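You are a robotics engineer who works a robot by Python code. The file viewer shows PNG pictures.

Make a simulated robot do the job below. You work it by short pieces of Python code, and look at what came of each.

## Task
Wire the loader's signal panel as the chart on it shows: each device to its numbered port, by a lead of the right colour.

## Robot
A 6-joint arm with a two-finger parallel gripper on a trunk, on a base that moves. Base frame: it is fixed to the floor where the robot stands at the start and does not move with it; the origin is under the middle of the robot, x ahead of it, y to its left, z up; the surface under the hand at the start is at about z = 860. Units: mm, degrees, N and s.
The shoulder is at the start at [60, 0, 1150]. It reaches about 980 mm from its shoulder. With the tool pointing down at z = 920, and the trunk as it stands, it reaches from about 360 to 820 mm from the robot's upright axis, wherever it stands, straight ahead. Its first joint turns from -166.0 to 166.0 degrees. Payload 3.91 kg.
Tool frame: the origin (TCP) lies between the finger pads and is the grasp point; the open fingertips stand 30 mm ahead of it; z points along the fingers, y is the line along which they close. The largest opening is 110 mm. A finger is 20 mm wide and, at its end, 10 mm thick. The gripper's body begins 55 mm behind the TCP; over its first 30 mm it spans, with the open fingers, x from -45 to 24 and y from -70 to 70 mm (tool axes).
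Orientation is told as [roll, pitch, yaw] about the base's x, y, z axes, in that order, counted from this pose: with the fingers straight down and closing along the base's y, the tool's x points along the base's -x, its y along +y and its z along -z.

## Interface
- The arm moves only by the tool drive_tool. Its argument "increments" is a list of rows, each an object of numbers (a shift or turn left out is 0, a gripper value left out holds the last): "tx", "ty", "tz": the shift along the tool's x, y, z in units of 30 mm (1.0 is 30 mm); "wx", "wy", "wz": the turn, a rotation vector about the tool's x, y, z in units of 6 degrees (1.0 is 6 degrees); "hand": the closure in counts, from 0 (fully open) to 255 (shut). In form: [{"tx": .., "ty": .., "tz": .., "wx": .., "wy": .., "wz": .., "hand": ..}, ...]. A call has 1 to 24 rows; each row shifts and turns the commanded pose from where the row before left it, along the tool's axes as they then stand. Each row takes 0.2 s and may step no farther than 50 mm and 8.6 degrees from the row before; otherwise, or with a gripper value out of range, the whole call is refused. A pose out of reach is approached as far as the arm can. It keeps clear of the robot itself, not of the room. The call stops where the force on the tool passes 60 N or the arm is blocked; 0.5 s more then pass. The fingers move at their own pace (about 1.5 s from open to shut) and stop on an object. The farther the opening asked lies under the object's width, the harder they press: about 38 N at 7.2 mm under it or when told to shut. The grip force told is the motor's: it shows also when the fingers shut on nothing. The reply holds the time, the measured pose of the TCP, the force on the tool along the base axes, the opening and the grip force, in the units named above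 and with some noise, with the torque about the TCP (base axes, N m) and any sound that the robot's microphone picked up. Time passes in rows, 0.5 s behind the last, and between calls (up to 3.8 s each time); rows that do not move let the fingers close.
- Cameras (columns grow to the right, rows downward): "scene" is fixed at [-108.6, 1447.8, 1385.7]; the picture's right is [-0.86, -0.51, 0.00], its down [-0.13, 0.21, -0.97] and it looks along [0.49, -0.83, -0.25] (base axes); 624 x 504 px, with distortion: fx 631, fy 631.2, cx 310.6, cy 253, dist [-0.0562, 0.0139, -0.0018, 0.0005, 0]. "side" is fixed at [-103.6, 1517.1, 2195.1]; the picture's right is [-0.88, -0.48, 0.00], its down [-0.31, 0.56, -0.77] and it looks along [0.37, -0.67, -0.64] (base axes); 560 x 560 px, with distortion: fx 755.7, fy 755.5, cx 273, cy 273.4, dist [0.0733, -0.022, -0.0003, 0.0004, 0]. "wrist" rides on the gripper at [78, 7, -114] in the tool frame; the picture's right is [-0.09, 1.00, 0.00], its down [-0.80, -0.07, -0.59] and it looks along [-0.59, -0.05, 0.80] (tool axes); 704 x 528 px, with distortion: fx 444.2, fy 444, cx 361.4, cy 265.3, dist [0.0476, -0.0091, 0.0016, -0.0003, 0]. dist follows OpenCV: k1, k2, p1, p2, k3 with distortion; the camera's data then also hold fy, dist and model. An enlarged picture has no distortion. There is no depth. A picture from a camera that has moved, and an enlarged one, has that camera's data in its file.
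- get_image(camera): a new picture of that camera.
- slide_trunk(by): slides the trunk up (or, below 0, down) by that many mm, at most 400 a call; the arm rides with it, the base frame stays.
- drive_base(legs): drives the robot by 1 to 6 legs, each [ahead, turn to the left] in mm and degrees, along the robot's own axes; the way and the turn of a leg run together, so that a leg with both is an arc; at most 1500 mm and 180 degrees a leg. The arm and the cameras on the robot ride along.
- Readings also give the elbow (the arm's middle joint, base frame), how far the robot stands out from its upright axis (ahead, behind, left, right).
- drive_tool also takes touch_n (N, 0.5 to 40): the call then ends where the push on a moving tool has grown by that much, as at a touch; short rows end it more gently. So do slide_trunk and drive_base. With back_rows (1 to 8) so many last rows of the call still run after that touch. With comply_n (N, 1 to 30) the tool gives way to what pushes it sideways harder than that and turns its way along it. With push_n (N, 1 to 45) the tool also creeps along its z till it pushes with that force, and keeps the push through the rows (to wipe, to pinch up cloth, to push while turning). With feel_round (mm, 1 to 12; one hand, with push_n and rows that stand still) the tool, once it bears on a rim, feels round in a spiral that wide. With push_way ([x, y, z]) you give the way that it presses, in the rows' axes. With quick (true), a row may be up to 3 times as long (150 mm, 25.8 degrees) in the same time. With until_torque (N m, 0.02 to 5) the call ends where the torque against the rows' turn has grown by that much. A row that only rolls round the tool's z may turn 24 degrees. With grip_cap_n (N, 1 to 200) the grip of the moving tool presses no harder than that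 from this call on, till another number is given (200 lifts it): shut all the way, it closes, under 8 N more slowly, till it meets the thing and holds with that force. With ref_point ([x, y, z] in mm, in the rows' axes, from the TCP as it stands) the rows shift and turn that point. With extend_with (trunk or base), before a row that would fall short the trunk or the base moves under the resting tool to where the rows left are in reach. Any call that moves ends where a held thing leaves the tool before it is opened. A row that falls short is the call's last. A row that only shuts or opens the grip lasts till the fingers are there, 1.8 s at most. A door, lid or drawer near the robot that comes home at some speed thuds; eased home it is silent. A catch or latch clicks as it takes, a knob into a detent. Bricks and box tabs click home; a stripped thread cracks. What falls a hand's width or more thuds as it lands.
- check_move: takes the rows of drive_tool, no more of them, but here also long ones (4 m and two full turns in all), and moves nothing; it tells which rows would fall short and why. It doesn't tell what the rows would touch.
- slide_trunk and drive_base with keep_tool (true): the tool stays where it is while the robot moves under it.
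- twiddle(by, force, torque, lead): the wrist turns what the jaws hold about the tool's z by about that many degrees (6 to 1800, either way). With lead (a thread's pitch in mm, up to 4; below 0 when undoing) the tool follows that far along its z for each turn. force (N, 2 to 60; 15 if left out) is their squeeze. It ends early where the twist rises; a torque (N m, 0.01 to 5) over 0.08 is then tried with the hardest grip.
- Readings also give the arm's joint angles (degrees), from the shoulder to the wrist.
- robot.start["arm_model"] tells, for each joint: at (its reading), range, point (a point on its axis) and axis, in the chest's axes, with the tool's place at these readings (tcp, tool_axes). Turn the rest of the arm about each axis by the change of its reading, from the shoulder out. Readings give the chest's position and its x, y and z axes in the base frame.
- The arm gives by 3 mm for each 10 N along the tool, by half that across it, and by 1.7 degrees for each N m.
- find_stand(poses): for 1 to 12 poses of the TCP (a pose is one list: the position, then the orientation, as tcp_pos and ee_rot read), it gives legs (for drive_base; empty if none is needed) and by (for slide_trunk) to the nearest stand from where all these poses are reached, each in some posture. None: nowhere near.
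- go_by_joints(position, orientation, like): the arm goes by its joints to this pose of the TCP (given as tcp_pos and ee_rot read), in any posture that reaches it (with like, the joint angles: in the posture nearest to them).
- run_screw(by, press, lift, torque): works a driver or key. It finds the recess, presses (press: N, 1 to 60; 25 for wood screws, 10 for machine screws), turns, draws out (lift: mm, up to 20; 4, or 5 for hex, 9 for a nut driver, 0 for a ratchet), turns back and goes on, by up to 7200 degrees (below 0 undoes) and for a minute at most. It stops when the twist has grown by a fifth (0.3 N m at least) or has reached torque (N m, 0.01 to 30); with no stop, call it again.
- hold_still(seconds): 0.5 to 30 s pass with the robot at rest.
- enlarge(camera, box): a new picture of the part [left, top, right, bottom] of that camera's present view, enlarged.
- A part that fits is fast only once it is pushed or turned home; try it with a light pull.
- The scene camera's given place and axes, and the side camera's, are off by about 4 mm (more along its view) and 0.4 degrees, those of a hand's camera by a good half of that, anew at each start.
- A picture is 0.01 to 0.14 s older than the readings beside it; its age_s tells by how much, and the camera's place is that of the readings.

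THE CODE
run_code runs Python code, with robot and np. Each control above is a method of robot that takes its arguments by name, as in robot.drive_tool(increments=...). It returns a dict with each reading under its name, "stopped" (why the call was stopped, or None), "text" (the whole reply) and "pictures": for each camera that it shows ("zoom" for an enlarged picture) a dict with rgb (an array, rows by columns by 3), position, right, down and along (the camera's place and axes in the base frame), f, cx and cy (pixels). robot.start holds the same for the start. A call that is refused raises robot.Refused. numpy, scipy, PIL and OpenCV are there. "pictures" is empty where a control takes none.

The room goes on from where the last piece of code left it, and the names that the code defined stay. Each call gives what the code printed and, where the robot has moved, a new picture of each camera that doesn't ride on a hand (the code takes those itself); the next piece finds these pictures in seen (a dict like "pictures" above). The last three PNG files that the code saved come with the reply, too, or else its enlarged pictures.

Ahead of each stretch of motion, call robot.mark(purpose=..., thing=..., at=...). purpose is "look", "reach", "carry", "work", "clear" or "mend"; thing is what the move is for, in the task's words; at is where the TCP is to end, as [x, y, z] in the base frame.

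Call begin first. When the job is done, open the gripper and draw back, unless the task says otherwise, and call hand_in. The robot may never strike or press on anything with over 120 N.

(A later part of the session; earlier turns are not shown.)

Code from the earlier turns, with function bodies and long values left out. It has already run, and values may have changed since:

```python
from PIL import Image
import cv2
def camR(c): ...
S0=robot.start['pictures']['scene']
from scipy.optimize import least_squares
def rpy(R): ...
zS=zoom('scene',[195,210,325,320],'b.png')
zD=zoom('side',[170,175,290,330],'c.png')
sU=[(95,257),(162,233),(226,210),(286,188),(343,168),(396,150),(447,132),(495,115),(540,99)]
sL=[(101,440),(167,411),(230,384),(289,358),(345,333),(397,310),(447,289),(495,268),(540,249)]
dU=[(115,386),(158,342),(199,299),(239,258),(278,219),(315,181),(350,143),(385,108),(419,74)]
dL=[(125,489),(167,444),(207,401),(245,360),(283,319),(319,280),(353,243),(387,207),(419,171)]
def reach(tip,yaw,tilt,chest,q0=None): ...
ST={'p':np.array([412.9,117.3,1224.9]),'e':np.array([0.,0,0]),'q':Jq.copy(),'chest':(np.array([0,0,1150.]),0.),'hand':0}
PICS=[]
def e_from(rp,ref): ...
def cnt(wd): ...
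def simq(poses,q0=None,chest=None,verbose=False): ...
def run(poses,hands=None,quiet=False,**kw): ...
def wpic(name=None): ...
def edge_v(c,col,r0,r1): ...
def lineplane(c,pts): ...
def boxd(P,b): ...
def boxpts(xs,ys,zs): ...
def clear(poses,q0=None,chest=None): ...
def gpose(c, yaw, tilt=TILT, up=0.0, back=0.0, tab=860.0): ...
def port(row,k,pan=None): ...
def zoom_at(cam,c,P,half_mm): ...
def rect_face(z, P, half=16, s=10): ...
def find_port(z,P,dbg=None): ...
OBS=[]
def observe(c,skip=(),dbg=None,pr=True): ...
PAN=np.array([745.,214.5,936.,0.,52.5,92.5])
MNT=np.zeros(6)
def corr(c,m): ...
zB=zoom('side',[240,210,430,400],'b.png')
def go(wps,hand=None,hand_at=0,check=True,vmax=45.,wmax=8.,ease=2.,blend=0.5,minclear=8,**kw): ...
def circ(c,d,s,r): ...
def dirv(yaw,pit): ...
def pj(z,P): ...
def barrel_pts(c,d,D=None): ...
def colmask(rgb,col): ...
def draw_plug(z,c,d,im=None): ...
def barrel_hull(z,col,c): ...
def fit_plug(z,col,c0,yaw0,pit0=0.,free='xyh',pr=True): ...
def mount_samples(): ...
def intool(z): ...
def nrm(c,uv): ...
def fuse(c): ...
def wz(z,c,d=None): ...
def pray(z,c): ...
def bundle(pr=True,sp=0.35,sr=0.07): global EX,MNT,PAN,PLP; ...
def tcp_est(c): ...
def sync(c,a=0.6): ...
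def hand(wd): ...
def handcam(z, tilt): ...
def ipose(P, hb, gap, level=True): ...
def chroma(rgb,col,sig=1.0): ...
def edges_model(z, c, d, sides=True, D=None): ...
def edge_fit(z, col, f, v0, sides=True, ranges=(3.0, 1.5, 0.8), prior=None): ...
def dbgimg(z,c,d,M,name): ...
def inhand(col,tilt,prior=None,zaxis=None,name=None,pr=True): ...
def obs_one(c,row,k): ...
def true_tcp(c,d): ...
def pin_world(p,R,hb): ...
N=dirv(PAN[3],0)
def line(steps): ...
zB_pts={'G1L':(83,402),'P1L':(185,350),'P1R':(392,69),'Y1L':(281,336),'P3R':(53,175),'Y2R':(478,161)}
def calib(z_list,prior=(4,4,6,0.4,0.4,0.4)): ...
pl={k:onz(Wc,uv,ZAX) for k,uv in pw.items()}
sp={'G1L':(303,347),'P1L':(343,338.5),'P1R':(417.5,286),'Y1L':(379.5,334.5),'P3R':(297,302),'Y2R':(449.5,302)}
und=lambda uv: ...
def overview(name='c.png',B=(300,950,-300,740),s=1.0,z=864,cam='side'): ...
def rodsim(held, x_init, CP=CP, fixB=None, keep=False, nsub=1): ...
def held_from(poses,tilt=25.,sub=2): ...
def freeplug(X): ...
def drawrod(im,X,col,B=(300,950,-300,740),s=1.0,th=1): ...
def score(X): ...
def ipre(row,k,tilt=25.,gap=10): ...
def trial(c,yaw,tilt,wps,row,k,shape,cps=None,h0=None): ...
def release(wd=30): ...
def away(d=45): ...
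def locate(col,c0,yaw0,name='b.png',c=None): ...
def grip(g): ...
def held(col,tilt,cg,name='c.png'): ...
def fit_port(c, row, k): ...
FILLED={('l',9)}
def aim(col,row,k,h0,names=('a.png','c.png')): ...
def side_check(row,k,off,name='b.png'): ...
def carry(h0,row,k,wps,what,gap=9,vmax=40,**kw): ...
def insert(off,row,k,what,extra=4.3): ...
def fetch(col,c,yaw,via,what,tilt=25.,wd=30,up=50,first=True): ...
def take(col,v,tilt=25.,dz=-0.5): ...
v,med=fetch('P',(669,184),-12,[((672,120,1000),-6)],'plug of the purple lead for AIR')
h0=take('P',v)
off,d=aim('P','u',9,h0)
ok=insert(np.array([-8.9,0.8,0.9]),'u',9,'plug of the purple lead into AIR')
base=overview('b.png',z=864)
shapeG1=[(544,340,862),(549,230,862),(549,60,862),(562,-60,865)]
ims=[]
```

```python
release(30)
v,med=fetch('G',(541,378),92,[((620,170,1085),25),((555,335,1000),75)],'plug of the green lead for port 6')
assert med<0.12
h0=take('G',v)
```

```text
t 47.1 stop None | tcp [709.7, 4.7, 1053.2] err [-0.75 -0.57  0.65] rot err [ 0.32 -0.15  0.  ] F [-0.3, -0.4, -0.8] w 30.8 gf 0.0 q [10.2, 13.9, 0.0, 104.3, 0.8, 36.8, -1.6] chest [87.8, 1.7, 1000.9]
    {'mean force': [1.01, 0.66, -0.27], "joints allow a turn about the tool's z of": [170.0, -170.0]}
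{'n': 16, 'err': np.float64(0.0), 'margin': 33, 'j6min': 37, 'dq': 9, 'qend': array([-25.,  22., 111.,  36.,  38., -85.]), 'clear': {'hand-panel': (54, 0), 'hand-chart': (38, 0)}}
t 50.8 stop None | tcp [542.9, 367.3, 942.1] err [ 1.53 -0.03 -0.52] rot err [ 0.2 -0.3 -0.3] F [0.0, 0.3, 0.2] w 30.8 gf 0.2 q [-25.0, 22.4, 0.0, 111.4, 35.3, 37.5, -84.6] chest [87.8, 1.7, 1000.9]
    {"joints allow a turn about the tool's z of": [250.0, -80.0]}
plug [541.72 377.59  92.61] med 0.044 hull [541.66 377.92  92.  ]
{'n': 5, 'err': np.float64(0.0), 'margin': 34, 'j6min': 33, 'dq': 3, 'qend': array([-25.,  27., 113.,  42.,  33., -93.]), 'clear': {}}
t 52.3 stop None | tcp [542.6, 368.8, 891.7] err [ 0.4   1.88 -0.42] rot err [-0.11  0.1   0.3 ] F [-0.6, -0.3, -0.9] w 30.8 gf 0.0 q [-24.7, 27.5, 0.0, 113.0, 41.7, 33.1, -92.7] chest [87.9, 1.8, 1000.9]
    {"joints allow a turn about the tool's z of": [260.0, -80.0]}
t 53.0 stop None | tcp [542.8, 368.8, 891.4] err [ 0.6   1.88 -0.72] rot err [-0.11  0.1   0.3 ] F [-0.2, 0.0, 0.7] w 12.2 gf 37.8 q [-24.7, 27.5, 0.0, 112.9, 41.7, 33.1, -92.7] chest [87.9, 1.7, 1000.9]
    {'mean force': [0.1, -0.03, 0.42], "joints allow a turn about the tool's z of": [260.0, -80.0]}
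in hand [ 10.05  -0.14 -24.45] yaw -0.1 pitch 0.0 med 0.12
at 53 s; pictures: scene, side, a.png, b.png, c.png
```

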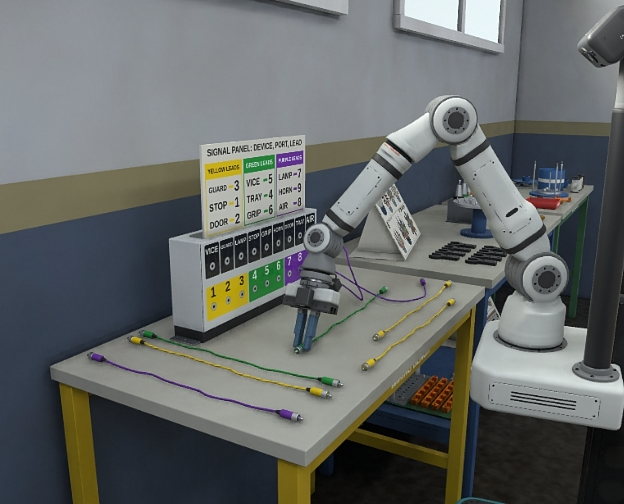

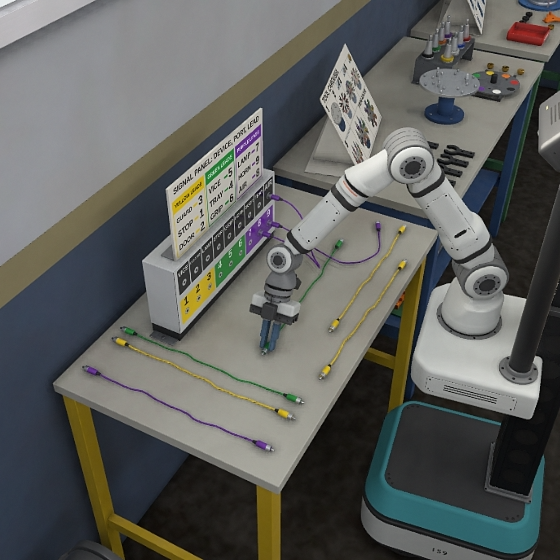

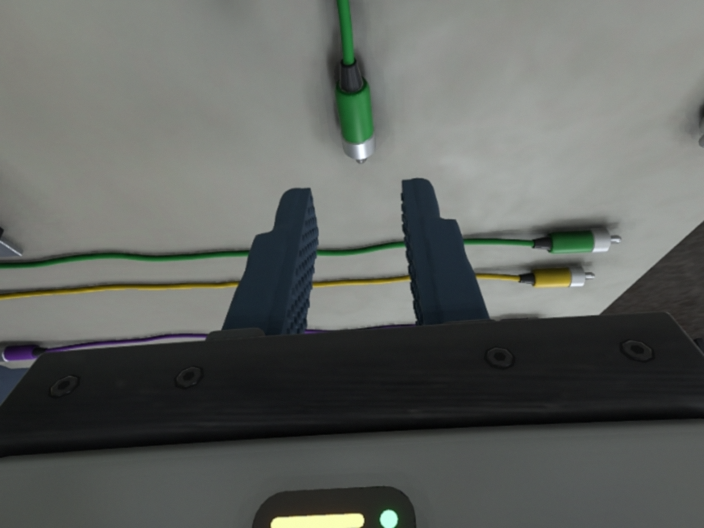

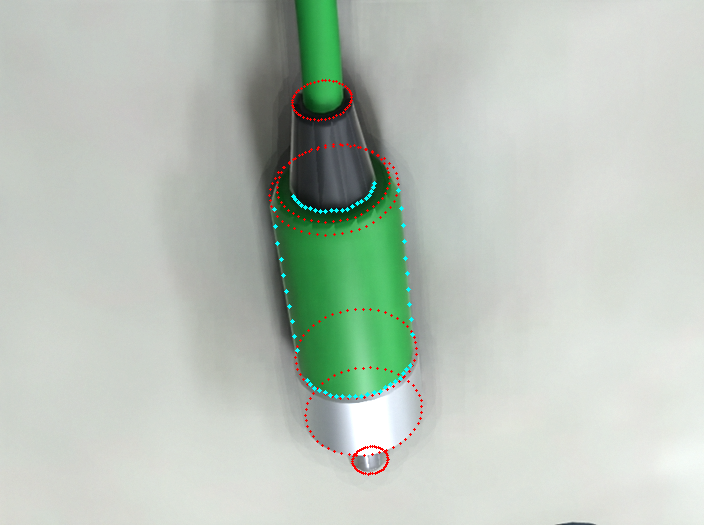

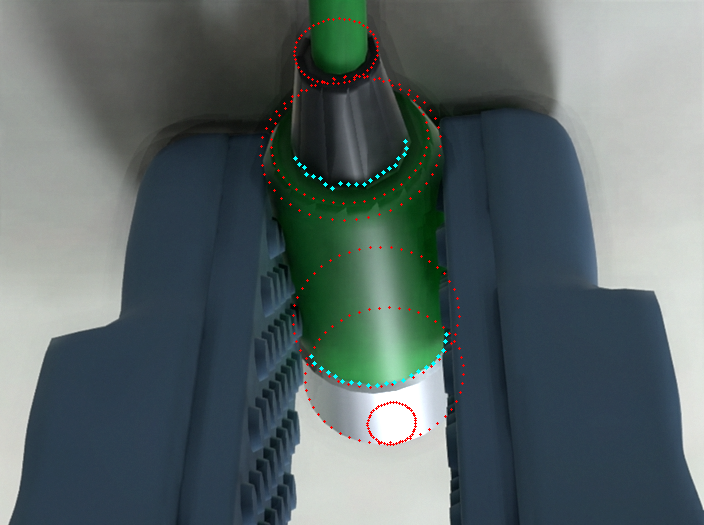

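```python
r=carry(h0,'l',6,[((552,355,950),85),((620,260,995),35)],'plug of the green lead into port 6')
off,d=aim('G','l',6,h0);side_check('l',6,off)
```

```text
{'n': 15, 'err': np.float64(0.0), 'margin': 32, 'j6min': 25, 'dq': 11, 'qend': array([ -9.,  21., 110., -17.,  26.,  32.]), 'clear': {'hand-panel': (32, 14)}}
t 56.4 stop None | tcp [691.4, 159.1, 959.5] err [-1.69 -3.27 -0.25] rot err [-0.27 -0.2  -0.2 ] F [0.0, 0.7, -1.1] w 12.1 gf 38.0 q [-8.8, 21.0, 0.0, 110.2, -17.9, 26.1, 32.8] chest [87.9, 1.7, 1000.9]
    {"joints allow a turn about the tool's z of": [140.0, -200.0]}
in hand [  9.95  -0.05 -24.59] yaw 0.3 pitch 0.7 med 0.06
ports seen [(4, [-1.8, 0.4], 0.96), (5, [-1.5, 0.4], 0.96), (7, [-0.8, 0.4], 0.97)]
Traceback (most recent call last):
  File "code46", line 3, in <module>
    off,d=aim('G','l',6,h0);side_check('l',6,off)
          ~~~^^^^^^^^^^^^^^
  File "code40", line 22, in aim
    c=wpic(names[0]);hb=inhand(col,h0['tilt'],prior=h0,name=names[1]);p,R=fit_port(c,row,k)
                                                                          ~~~~~~~~^^^^^^^^^
  File "code40", line 13, in fit_port
    ob=[o for o in OBS if o[0]==idx];assert any(o[2]==k for o in ob),'port not seen'
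                                            ~~~^^^^^^^^^^^^^^^^^^^^^
AssertionError: port not seen
at 56 s; pictures: scene, side, a.png, c.png
```

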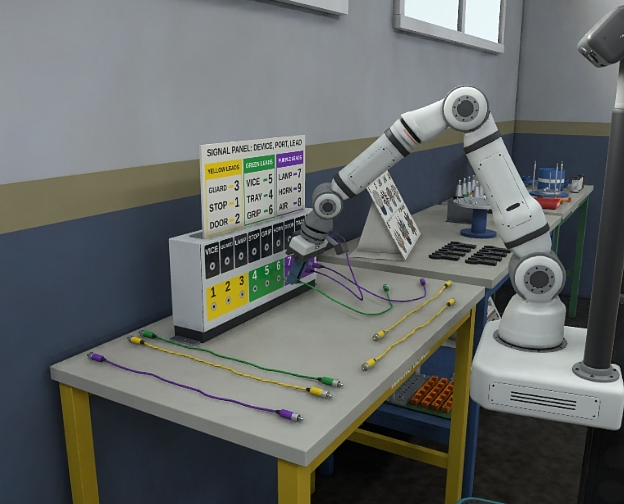

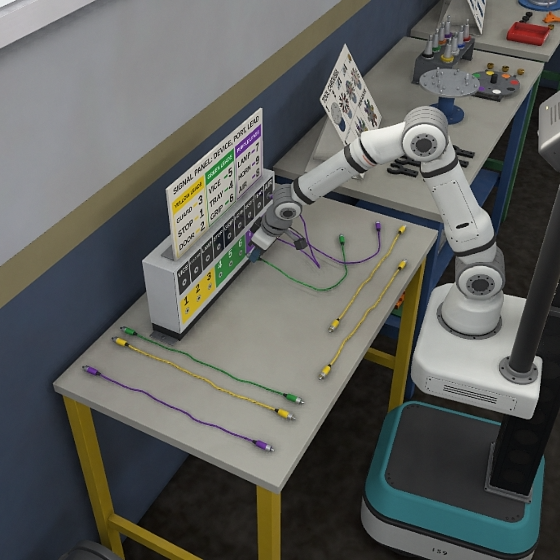

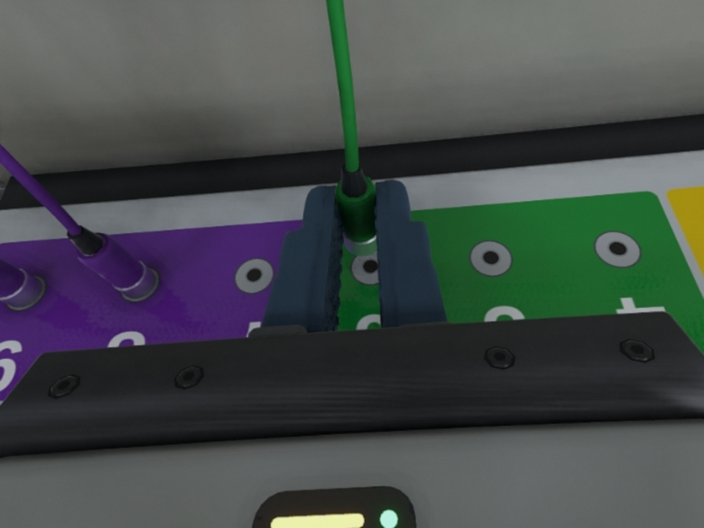

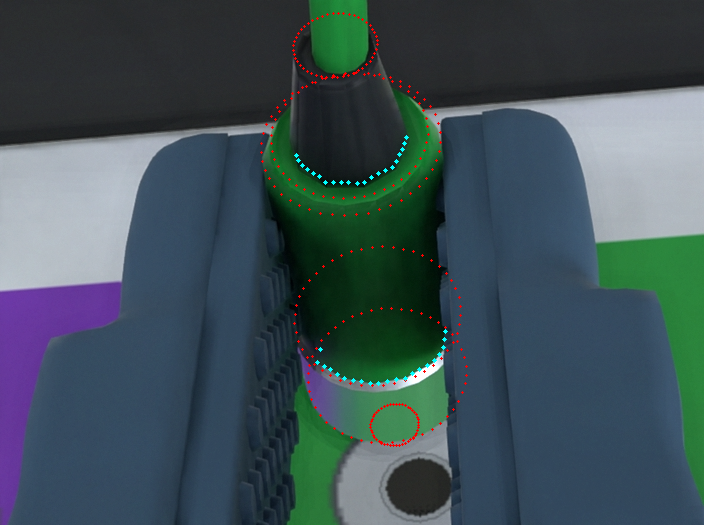

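```python
def refit_panel():
    global PAN
    ids=sorted(set(o[0] for o in OBS))
    def res(v):
        pan=v[:6];out=[[(port('l',9,pan)[0]-744.6)/0.4,pan[3]/0.3]]
        for n,i in enumerate(ids):
            d=v[6+6*n:12+6*n];out+=[d[:3]/0.4,d[3:]/0.07];c=corr(fuse(PICS[i]),MNT+d);R=camR(c)
            for o in OBS:
                if o[0]==i:q=R@(port(o[1],o[2],pan)-c['position']);out.append((q[:2]/q[2]-o[3])*q[2]/0.12)
        return np.concatenate(out)
    s=least_squares(res,np.r_[PAN,np.zeros(6*len(ids))],loss='soft_l1',f_scale=2.);PAN=s.x[:6].copy();print('PAN',PAN,round(s.cost,1),len(OBS))
refit_panel();N=dirv(PAN[3],0)
def fit_port(c,row,k):
    idx=[i for i,cc in enumerate(PICS) if cc is c][0];got=[]
    for rw,kk in [(row,j) for j in range(max(1,k-2),min(9,k+2)+1)]:
        if (rw,kk) in FILLED:continue
        try:o=obs_one(c,rw,kk)
        except Exception as ex:o=None
        if o is not None:got.append((kk,o[0][1:].round(1).tolist(),o[1]))
    print('ports seen',got)
    ob=[o for o in OBS if o[0]==idx]
    if not ob:print('NO PORT SEEN: model only');return true_tcp(c,np.zeros(6))
    def res(d):
        cc=corr(fuse(c),MNT+d);R=camR(cc);out=[d[:3]/0.5,d[3:]/0.08]
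        for o in ob:
            q=R@(port(o[1],o[2])-cc['position']);out.append((q[:2]/q[2]-o[3])*q[2]/(0.08 if o[2]==k else 0.2))
        return np.concatenate(out)
    d=least_squares(res,np.zeros(6),loss='soft_l1').x;return true_tcp(c,d)
OBS[:]=[o for o in OBS if o[0]!=len(PICS)-1]
off,d=aim('G','l',6,h0);side_check('l',6,off)
```

```text
PAN [743.56 213.72 935.65   0.25  51.99  92.01] 9.2 25
in hand [  9.95  -0.05 -24.59] yaw 0.3 pitch 0.7 med 0.06
ports seen [(4, [-0.6, 0.2], 0.96), (5, [-0.5, 0.2], 0.96), (7, [-0.3, 0.2], 0.96)]
pin - port [-10.58  -1.65  -0.89] axis yaw -0.1 pitch 0.1
at 56 s; pictures: a.png, c.png, b.png
```

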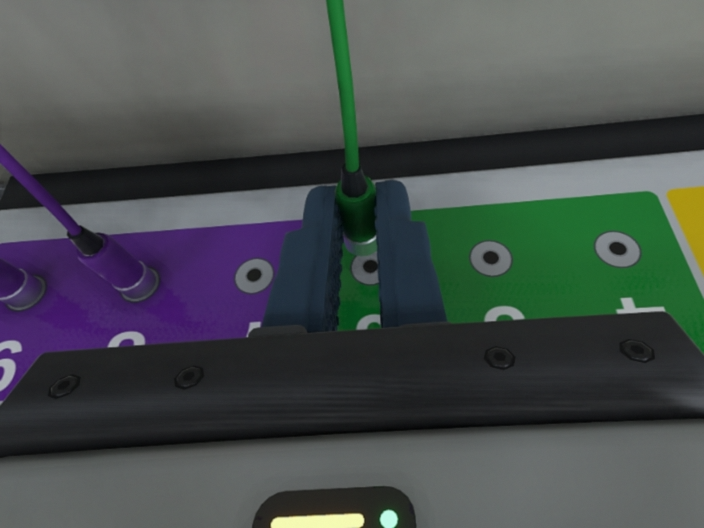

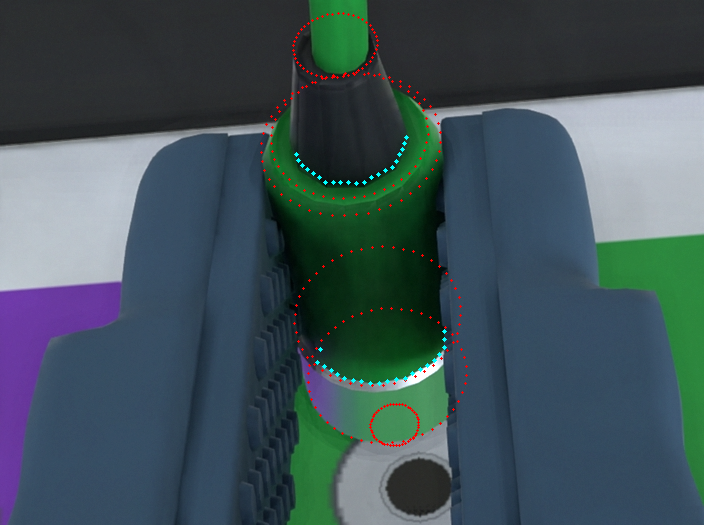

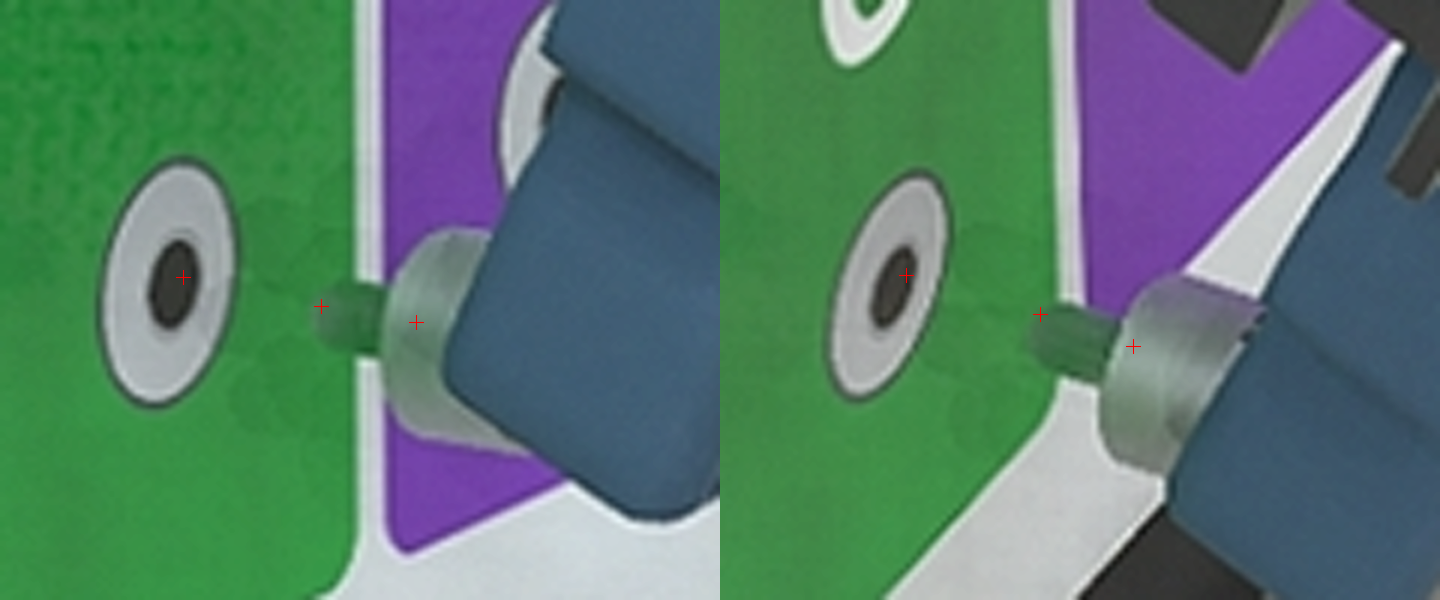

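```python
ok=insert(off,'l',6,'plug of the green lead into port 6');print(ok)
base=overview('b.png',z=864)
shapeY1=[(431,180,862),(428,0,862),(430,-210,865)];shapeY2=[(380,340,862),(376,150,862),(370,-55,865)]
ims=[]
def showtr(trs,name='c.png'):
    ims=[]
    for group in trs:
        im=base.copy()
        for o in group:
            for X in o[0][::5]:drawrod(im,X,(120,120,255))
            for oo in o[::-1]:drawrod(im,oo[-1],(255,0,0) if oo is o[0] else (255,150,0),th=2 if oo is o[0] else 1)
            c,h=freeplug(o[0][-1]);print('   regrasp',c,h,reach(c,h,25,ST['chest']))
        ims.append(cv2.resize(im,None,fx=0.7,fy=0.7,interpolation=cv2.INTER_AREA))
    while len(ims)%2:ims.append(ims[0]*0)
    Image.fromarray(np.vstack([np.hstack(ims[i:i+2]) for i in range(0,len(ims),2)])).save(name)
showtr([[trial((431,228),90,25,[((440,235,950),88),((560,330,990),50)],'l',2,shapeY1),trial((380,385),92,25,[((392,378,950),88),((560,420,990),40)],'l',1,shapeY2)],
 [trial((431,228),90,25,[((440,260,950),88),((500,440,980),75),((610,440,990),30)],'l',2,shapeY1),trial((380,385),92,25,[((392,410,950),88),((470,560,980),75),((600,520,990),30)],'l',1,shapeY2)]])
```

```text
t 58.6 stop None | tcp [712.5, 161.1, 959.7] err [-4.62 -1.34 -0.81] rot err [-0.23 -0.5  -0.4 ] F [-9.1, -3.4, 0.2] w 12.0 gf 38.2 q [-8.3, 23.8, 0.0, 105.7, -16.3, 28.3, 30.7] chest [88.9, -0.2, 1001.7]
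    {'mean force': [-9.04, -3.22, 1.43], "joints allow a turn about the tool's z of": [140.0, -200.0], 'heard': 'snap'}
travel 21.1 of 20.6 heard snap
t 59.5 stop None | tcp [712.3, 161.1, 959.4] err [ 0.78 -1.32 -1.11] rot err [-0.23  0.   -0.3 ] F [2.6, -4.4, -0.6] w 12.0 gf 38.1 q [-8.4, 23.5, 0.0, 106.2, -17.1, 27.7, 31.6] chest [88.2, 0.6, 1001.1]
    {'mean force': [1.66, -4.14, -1.29], "joints allow a turn about the tool's z of": [140.0, -200.0]}
pull 1.6 N, gave 0.2 mm
True
[(array([467.,  28., 866.]), -111)] {'n': 16, 'err': np.float64(0.0), 'margin': 5, 'j6min': 27, 'dq': 15, 'clear': {'hand-panel': (35, 15)}}
[(array([420., 110., 866.]), -121)] {'n': 16, 'err': np.float64(0.0), 'margin': 14, 'j6min': 21, 'dq': 14, 'clear': {'hand-panel': (35, 15)}}
[(array([448.,  53., 866.]), -105)] {'n': 19, 'err': np.float64(0.0), 'margin': 5, 'j6min': 29, 'dq': 13, 'clear': {'hand-panel': (35, 18)}}
[(array([389., 149., 866.]), -118)] {'n': 19, 'err': np.float64(0.0), 'margin': 14, 'j6min': 21, 'dq': 13, 'clear': {'hand-panel': (35, 18)}}
   regrasp [467.  28. 866.] -111 (array([ -8.09,  16.07, 132.53, -25.49,  50.42, 147.96]), np.float64(0.0), 14)
   regrasp [420. 110. 866.] -121 (array([-20.54,  16.16, 132.39, -14.69,  54.5 , 161.74]), np.float64(0.0), 10)
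   regrasp [448.  53. 866.] -105 (array([-13.84,  14.31, 135.42, -26.01,  49.35, 148.45]), np.float64(0.0), 12)
   regrasp [389. 149. 866.] -118 (array([-28.97,  15.53, 133.43, -12.06,  54.75, 165.22]), np.float64(0.0), 7)
at 60 s; pictures: scene, side, b.png, c.png
```

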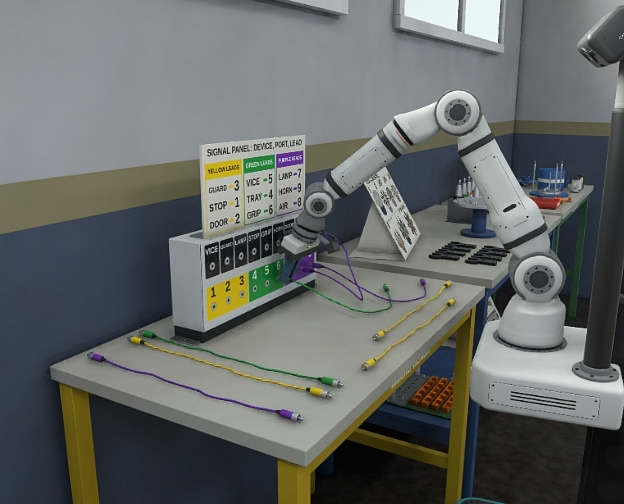

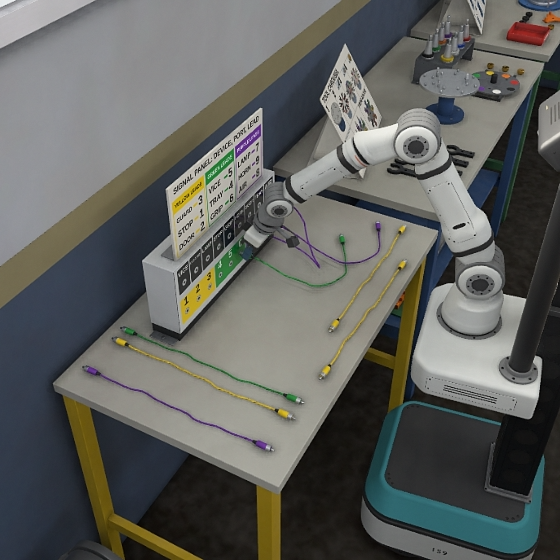

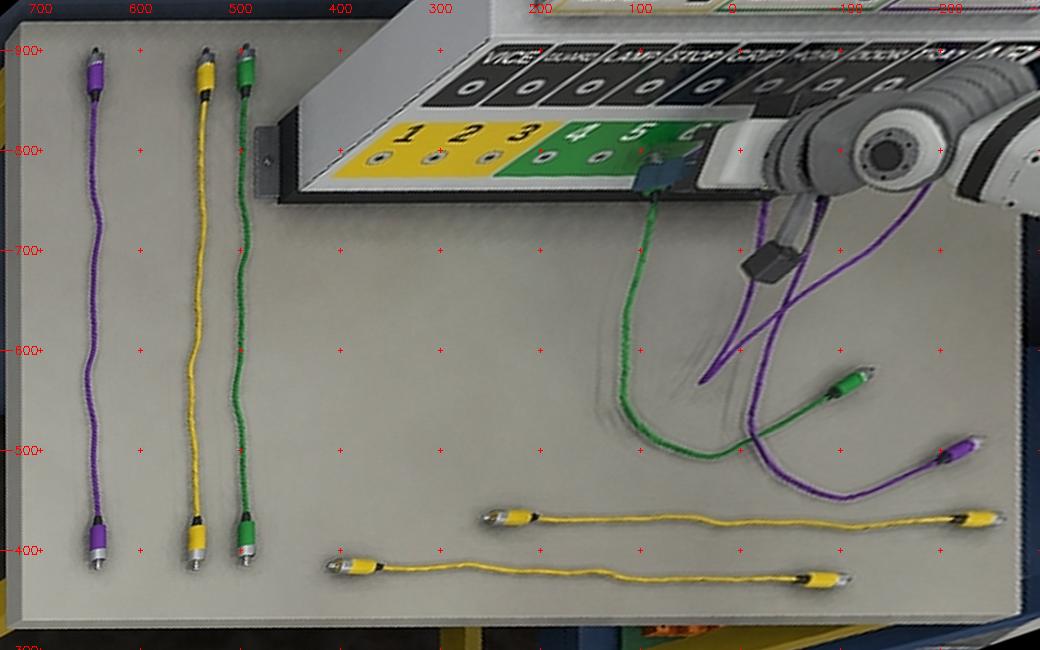

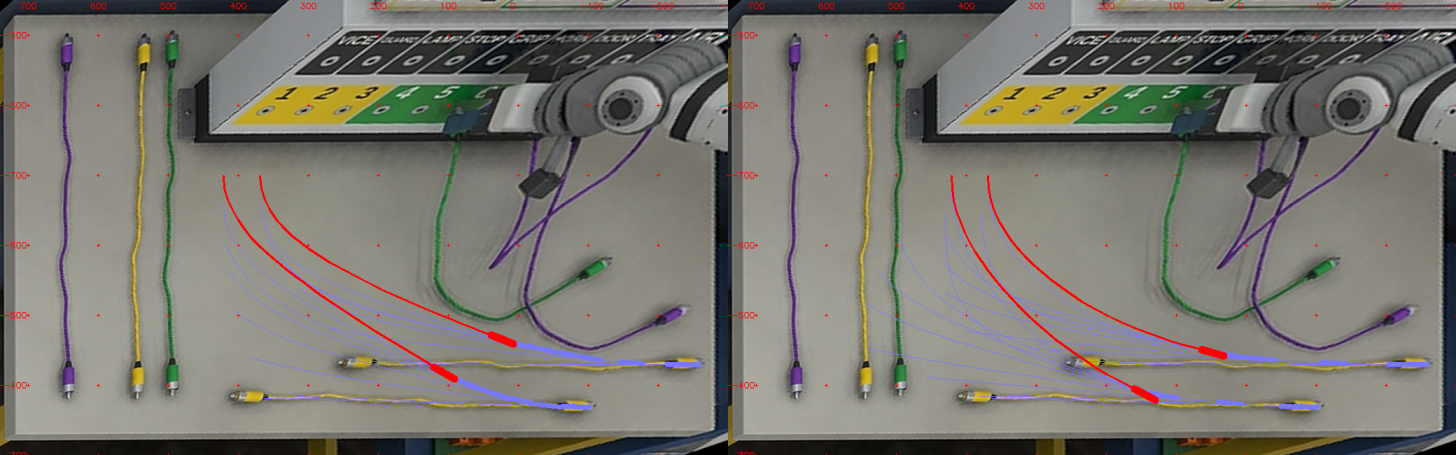

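```python
release(30)
v,med=fetch('Y',(431,228),90,[((560,215,1020),45)],'plug of the yellow lead for port 2')
assert med<0.12
h0=take('Y',v)
```

```text
t 60.7 stop None | tcp [713.4, 161.0, 958.9] err [ 1.88 -1.42 -1.61] rot err [-0.23  0.   -0.3 ] F [-0.8, 0.2, 0.0] w 29.8 gf 0.1 q [-8.4, 23.5, 0.0, 106.2, -17.0, 27.7, 31.5] chest [87.9, 0.9, 1001.1]
    {'mean force': [-0.22, -0.22, 0.36], "joints allow a turn about the tool's z of": [140.0, -200.0]}
{'n': 15, 'err': np.float64(0.0), 'margin': 7, 'j6min': 28, 'dq': 12, 'qend': array([ -14.,    2.,  140.,   43.,   35., -102.]), 'clear': {'hand-panel': (16, 0), 'hand-chart': (50, 0)}}
t 64.1 stop None | tcp [430.4, 220.2, 943.3] err [-0.6   2.88  0.68] rot err [ 0.1  0.1 -0.2] F [-0.3, 0.2, -0.1] w 29.8 gf 0.0 q [-14.1, 2.0, 0.0, 140.4, 42.9, 34.8, -101.9] chest [87.7, 0.9, 1001.2]
    {"joints allow a turn about the tool's z of": [270.0, -70.0]}
plug [431.54 227.3   89.59] med 0.044 hull [431.57 227.95  89.58]
{'n': 5, 'err': np.float64(0.0), 'margin': 4, 'j6min': 28, 'dq': 5, 'qend': array([ -14.,   10.,  143.,   55.,   28., -117.]), 'clear': {}}
t 65.3 stop None | tcp [430.9, 214.5, 890.9] err [-0.56 -2.12 -1.22] rot err [-0.29 -0.1   0.5 ] F [0.7, 0.3, 1.0] w 29.8 gf 0.0 q [-13.2, 9.6, 0.0, 143.1, 54.8, 28.5, -116.1] chest [87.8, 0.9, 1001.2]
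    {"joints allow a turn about the tool's z of": [290.0, -50.0]}
t 66.1 stop None | tcp [430.9, 214.5, 890.9] err [-0.56 -2.12 -1.22] rot err [-0.29 -0.1   0.4 ] F [0.0, 0.5, 0.9] w 12.5 gf 38.7 q [-13.2, 9.6, 0.0, 143.1, 54.7, 28.5, -116.1] chest [87.8, 0.9, 1001.2]
    {'mean force': [-0.19, 0.11, 0.21], "joints allow a turn about the tool's z of": [290.0, -50.0]}
in hand [ 12.86  -0.29 -24.9 ] yaw 0.6 pitch 0.0 med 0.13
at 66 s; pictures: scene, side, a.png, b.png, c.png
```

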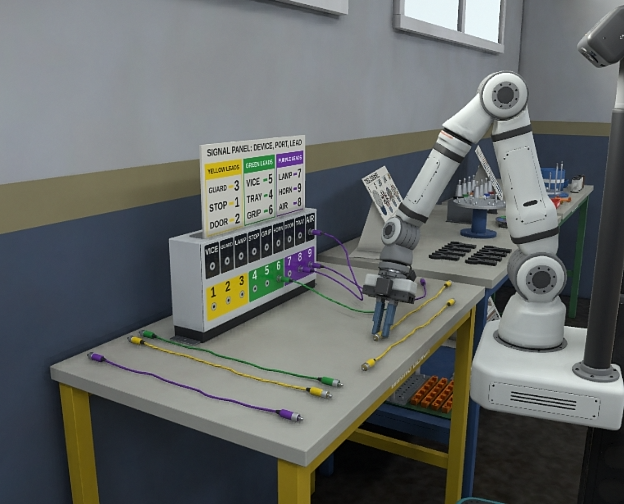

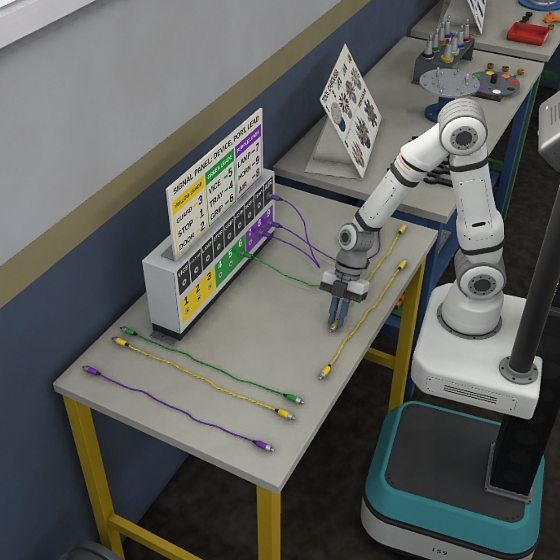

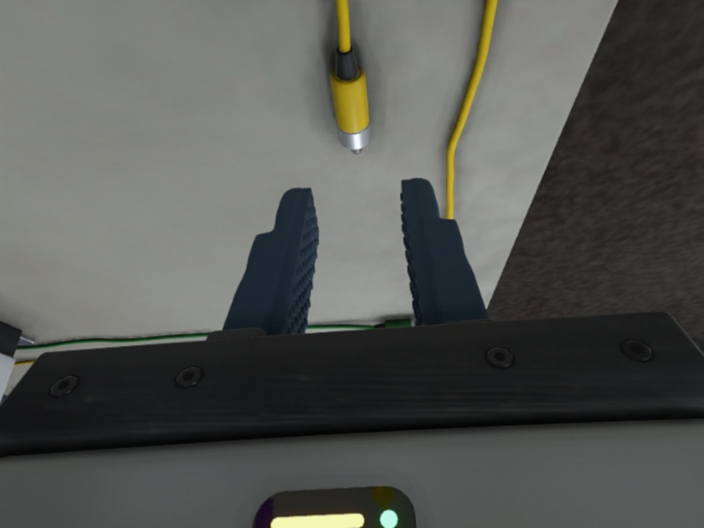

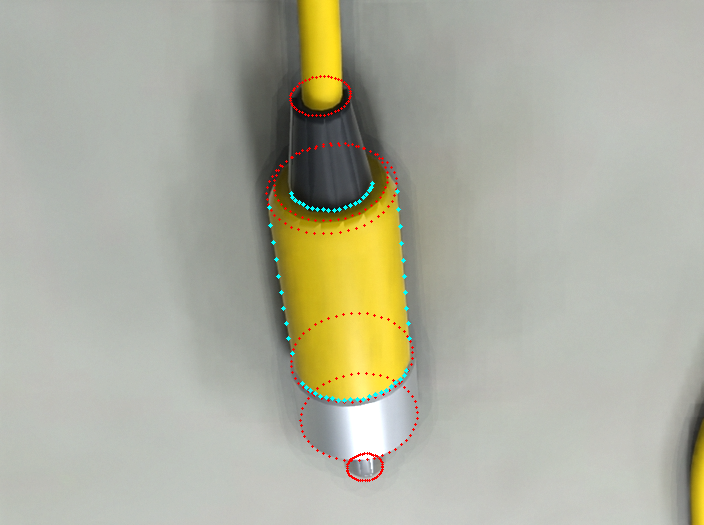

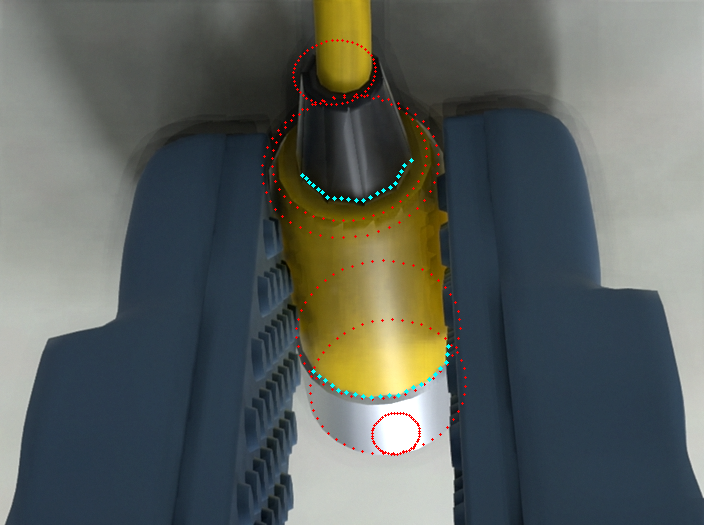

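```python
go.__defaults__=tuple(0.2 if d==0.5 else d for d in go.__defaults__);print(go.__defaults__)
def sync(c,a=0.15):
    p,R=tcp_est(c);e=e_from(rpy(R),ST['e']);ST['p']=ST['p']+0.15*(p-ST['p']);ST['e']=ST['e']+0.15*(e-ST['e'])
def release(wd=30):
    robot.mark(purpose='clear',thing='seated plug',at=list(map(float,ST['p'])));return hand(wd)
def aim(col,row,k,h0,names=('a.png','c.png')):
    c=wpic(names[0]);hb=inhand(col,h0['tilt'],prior=h0,name=names[1]);p,R=fit_port(c,row,k)
    hb2=dict(hb,d=dirv(hb['h']*0.6,(hb['p']-0.6)));ST['err']=p-ST['p']
    t,d=pin_world(p,R,hb2);off=t-port(row,k);print('pin - port',off,'axis yaw %.1f pitch %.1f'%(np.degrees(d[1])-PAN[3],np.degrees(d[2])),'err',ST['err'])
    return off,d
def insert(off,row,k,what,extra=4.3):
    gap=-off@N;er=ST['err'];lat=-(off+gap*N)+0.55*(er-(er@N)*N);tot=gap+10+extra+0.5*(er@N)
    robot.mark(purpose='work',thing=what,at=list(map(float,ST['p']+lat+(gap+10)*N)))
    x0=(ST['p']+er)@N
    a=min(3.,gap/2.5);rest=tot-2*a;n=int(np.ceil(rest/3.2))
    r=run(line([a*N+0.65*lat,a*N+0.35*lat]+[rest/n*N]*n+[(0,0,0)]*2),touch_n=18)
    trav=np.array(r['tcp_pos'])@N-x0;print('travel %.1f of %.1f'%(trav,gap+10),'heard',r.get('heard'))
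    ok=(not r['stopped']) and 'snap' in str(r.get('heard')) and abs(trav-gap-10)<2.2
    if not ok:return False
    Fx=-np.array(r['mean force'])@N;back=Fx*0.42+1.8;x1=np.array(r['tcp_pos'])@N
    r=run(line([-0.55*back*N,-0.45*back*N,(0,0,0),(0,0,0)]));Fp=np.array(r['mean force'])@N
    print('pull %.1f N, gave %.1f mm'%(Fp,x1-np.array(r['tcp_pos'])@N));FILLED.add((row,k))
    return x1-np.array(r['tcp_pos'])@N<2.0 and not r.get('heard')
r=carry(h0,'l',2,[((438,262,950),88),((490,440,980),75),((610,435,990),30)],'plug of the yellow lead into port 2')
off,d=aim('Y','l',2,h0);side_check('l',2,off)
```

```text
(None, 0, True, 45.0, 8.0, 2.0, 0.2, 8)
{'n': 19, 'err': np.float64(0.0), 'margin': 5, 'j6min': 29, 'dq': 12, 'qend': array([-29.,  33.,  90., -24.,  39.,  54.]), 'clear': {'hand-panel': (36, 18)}}
t 70.4 stop None | tcp [690.2, 370.3, 961.4] err [1.09 0.88 0.85] rot err [-0.05  0.1   0.  ] F [0.2, -0.2, -0.3] w 12.5 gf 38.3 q [-28.8, 33.0, 0.0, 89.9, -24.0, 39.3, 54.1] chest [87.8, 0.9, 1001.2]
    {"joints allow a turn about the tool's z of": [110.0, -220.0]}
in hand [ 12.74  -0.11 -25.08] yaw 0.3 pitch 1.4 med 0.06
ports seen [(1, [-0.6, 0.1], 0.96), (3, [-0.6, 0.2], 0.96), (4, [-0.5, 0.2], 0.97)]
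pin - port [-7.7   1.06  1.05] axis yaw 0.2 pitch 0.8 err [1.18 0.89 0.57]
at 70 s; pictures: scene, side, a.png, c.png, b.png
```

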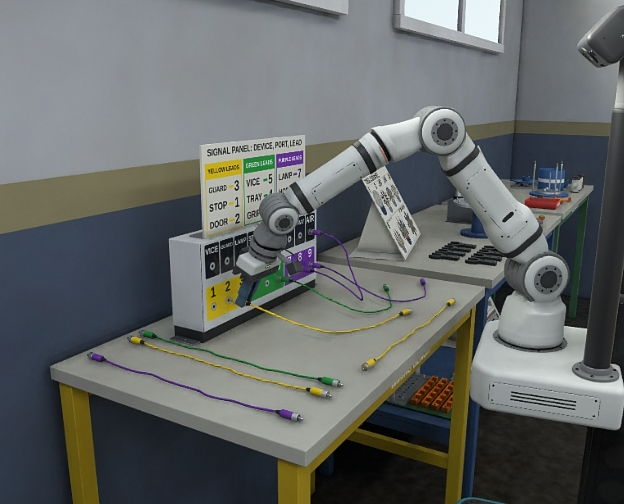

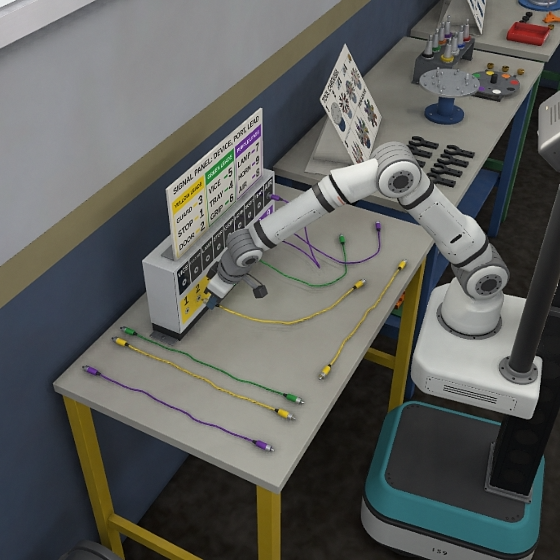

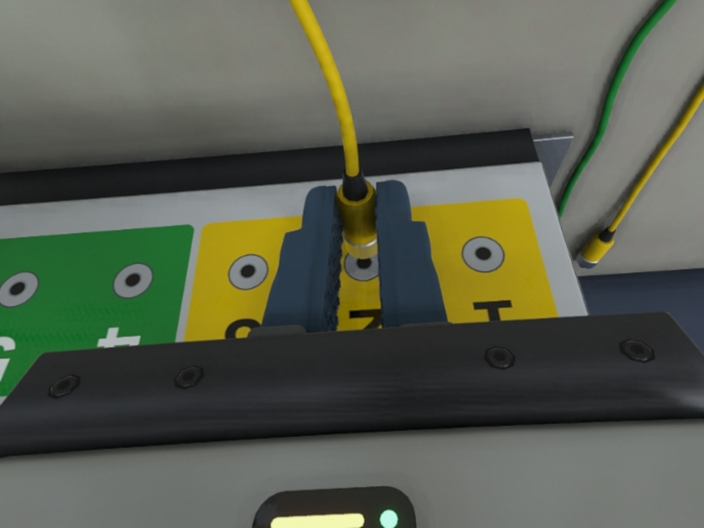

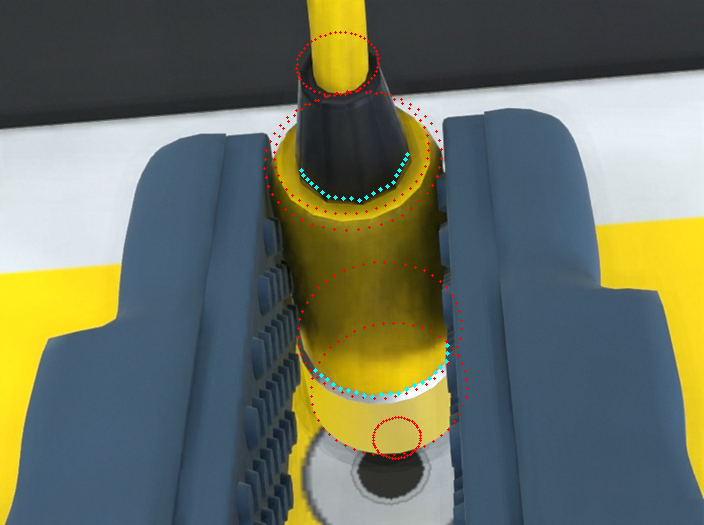

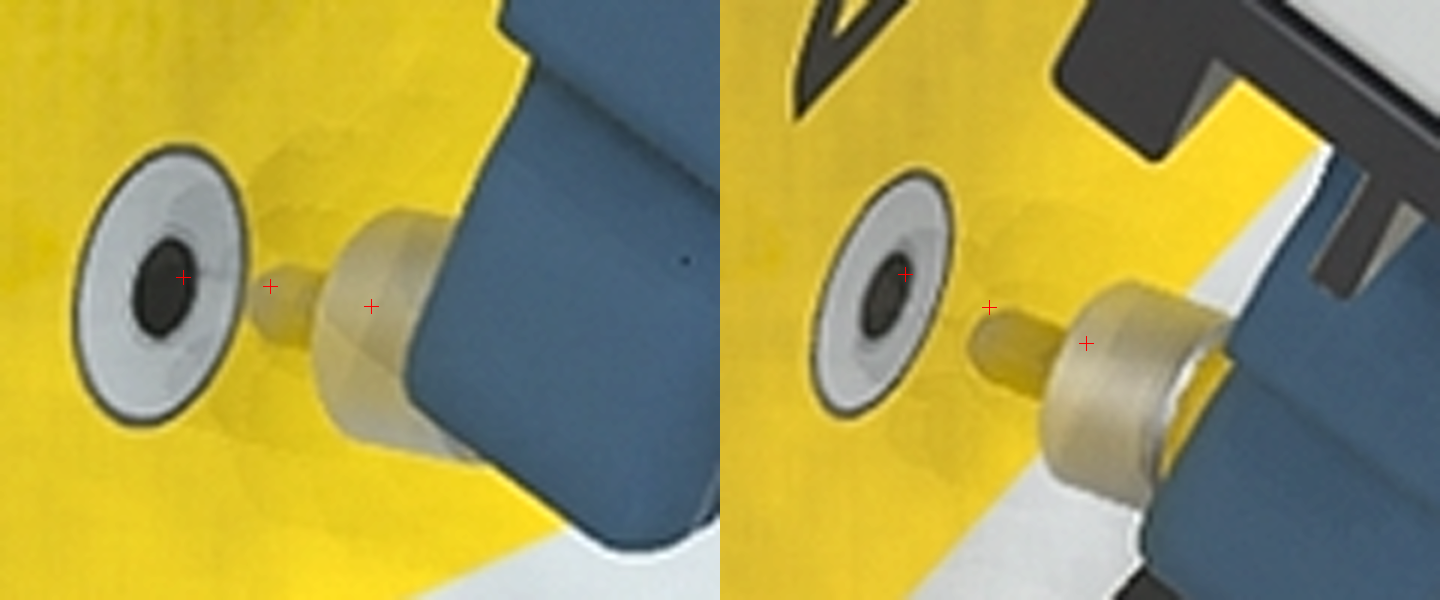

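```python
ports=[port('u',k) for k in range(1,10)]+[port('l',k) for k in range(1,10)]
CD,e1=calib([(zD,P,uv) for P,uv in zip(ports,dU+dL)]+[(zB,pl[k],zB_pts[k]) for k in zB_pts])
CS,e2=calib([(zS,P,uv) for P,uv in zip(ports,sU+sL)]+[(S0,pl[k],und(sp[k])) for k in ('G1L','P1L','P1R','P3R')]);print(e1,e2)
ok=insert(off-[0,0,0.25],'l',2,'plug of the yellow lead into port 2');print(ok)
assert ok
release(30)
v,med=fetch('Y',(382,385),92,[((540,380,1020),45)],'plug of the yellow lead for port 1')
assert med<0.12
h0=take('Y',v)
```

```text
0.6632786547353434 0.5746736801581712
t 72.5 stop None | tcp [708.0, 368.5, 959.9] err [-3.91 -0.6  -0.33] rot err [-0.04 -0.52 -0.1 ] F [-9.0, -3.0, -1.0] w 12.5 gf 37.9 q [-27.6, 35.2, 0.0, 86.1, -22.3, 41.0, 51.3] chest [87.3, -0.0, 1001.6]
    {'mean force': [-9.25, -3.4, -0.17], "joints allow a turn about the tool's z of": [120.0, -220.0], 'heard': 'snap'}
travel 17.5 of 17.7 heard snap
t 73.4 stop None | tcp [707.8, 368.3, 959.5] err [ 1.58 -0.77 -0.73] rot err [0.06 0.18 0.1 ] F [3.2, -1.0, -0.3] w 12.5 gf 38.0 q [-27.7, 34.8, 0.0, 87.0, -23.3, 40.0, 52.3] chest [89.2, 1.4, 1001.8]
    {'mean force': [2.62, -1.55, 0.42], "joints allow a turn about the tool's z of": [120.0, -220.0]}
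pull 2.6 N, gave 0.2 mm
True
t 74.2 stop None | tcp [705.7, 370.5, 959.5] err [-0.52  1.43 -0.73] rot err [0.06 0.18 0.  ] F [-0.2, -0.1, 1.0] w 30.6 gf 0.1 q [-27.8, 34.7, 0.0, 87.2, -23.4, 39.9, 52.5] chest [88.9, 1.5, 1001.8]
    {'mean force': [0.81, -0.61, 0.22], "joints allow a turn about the tool's z of": [120.0, -220.0]}
{'n': 15, 'err': np.float64(0.0), 'margin': 15, 'j6min': 26, 'dq': 13, 'qend': array([-40.,   9., 132.,  41.,  26., -77.]), 'clear': {'hand-panel': (22, 0), 'hand-chart': (56, 0)}}
t 77.7 stop None | tcp [382.8, 375.6, 940.7] err [ 0.43  1.27 -1.92] rot err [ 0.2  0.3 -0.1] F [-0.2, 1.1, -0.2] w 30.6 gf 0.1 q [-39.9, 9.4, 0.0, 131.5, 41.4, 25.8, -78.5] chest [89.0, 1.5, 1001.8]
    {"joints allow a turn about the tool's z of": [250.0, -90.0]}
plug [382.2  380.82  88.11] med 0.038 hull [382.25 381.42  89.04]
{'n': 5, 'err': np.float64(0.0), 'margin': 12, 'j6min': 18, 'dq': 5, 'qend': array([-41.,  15., 135.,  57.,  18., -92.]), 'clear': {}}
t 79.0 stop None | tcp [382.8, 369.6, 891.8] err [ 0.96 -0.55 -0.32] rot err [-0.01 -0.2   0.2 ] F [-0.8, 0.1, 0.2] w 30.6 gf 0.1 q [-40.1, 14.8, 0.0, 134.8, 56.2, 18.6, -90.7] chest [88.9, 1.4, 1001.8]
    {"joints allow a turn about the tool's z of": [260.0, -80.0]}
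t 79.8 stop None | tcp [382.8, 369.7, 891.6] err [ 0.96 -0.45 -0.52] rot err [-0.01 -0.2   0.2 ] F [0.0, -0.8, 0.5] w 12.6 gf 38.0 q [-40.1, 14.8, 0.0, 134.8, 56.2, 18.6, -90.7] chest [88.8, 1.4, 1001.8]
    {'mean force': [0.3, 0.0, -0.33], "joints allow a turn about the tool's z of": [260.0, -80.0]}
in hand [ 11.14  -0.2  -24.52] yaw 0.2 pitch 0.0 med 0.12
at 80 s; pictures: scene, side, a.png, b.png, c.png
```

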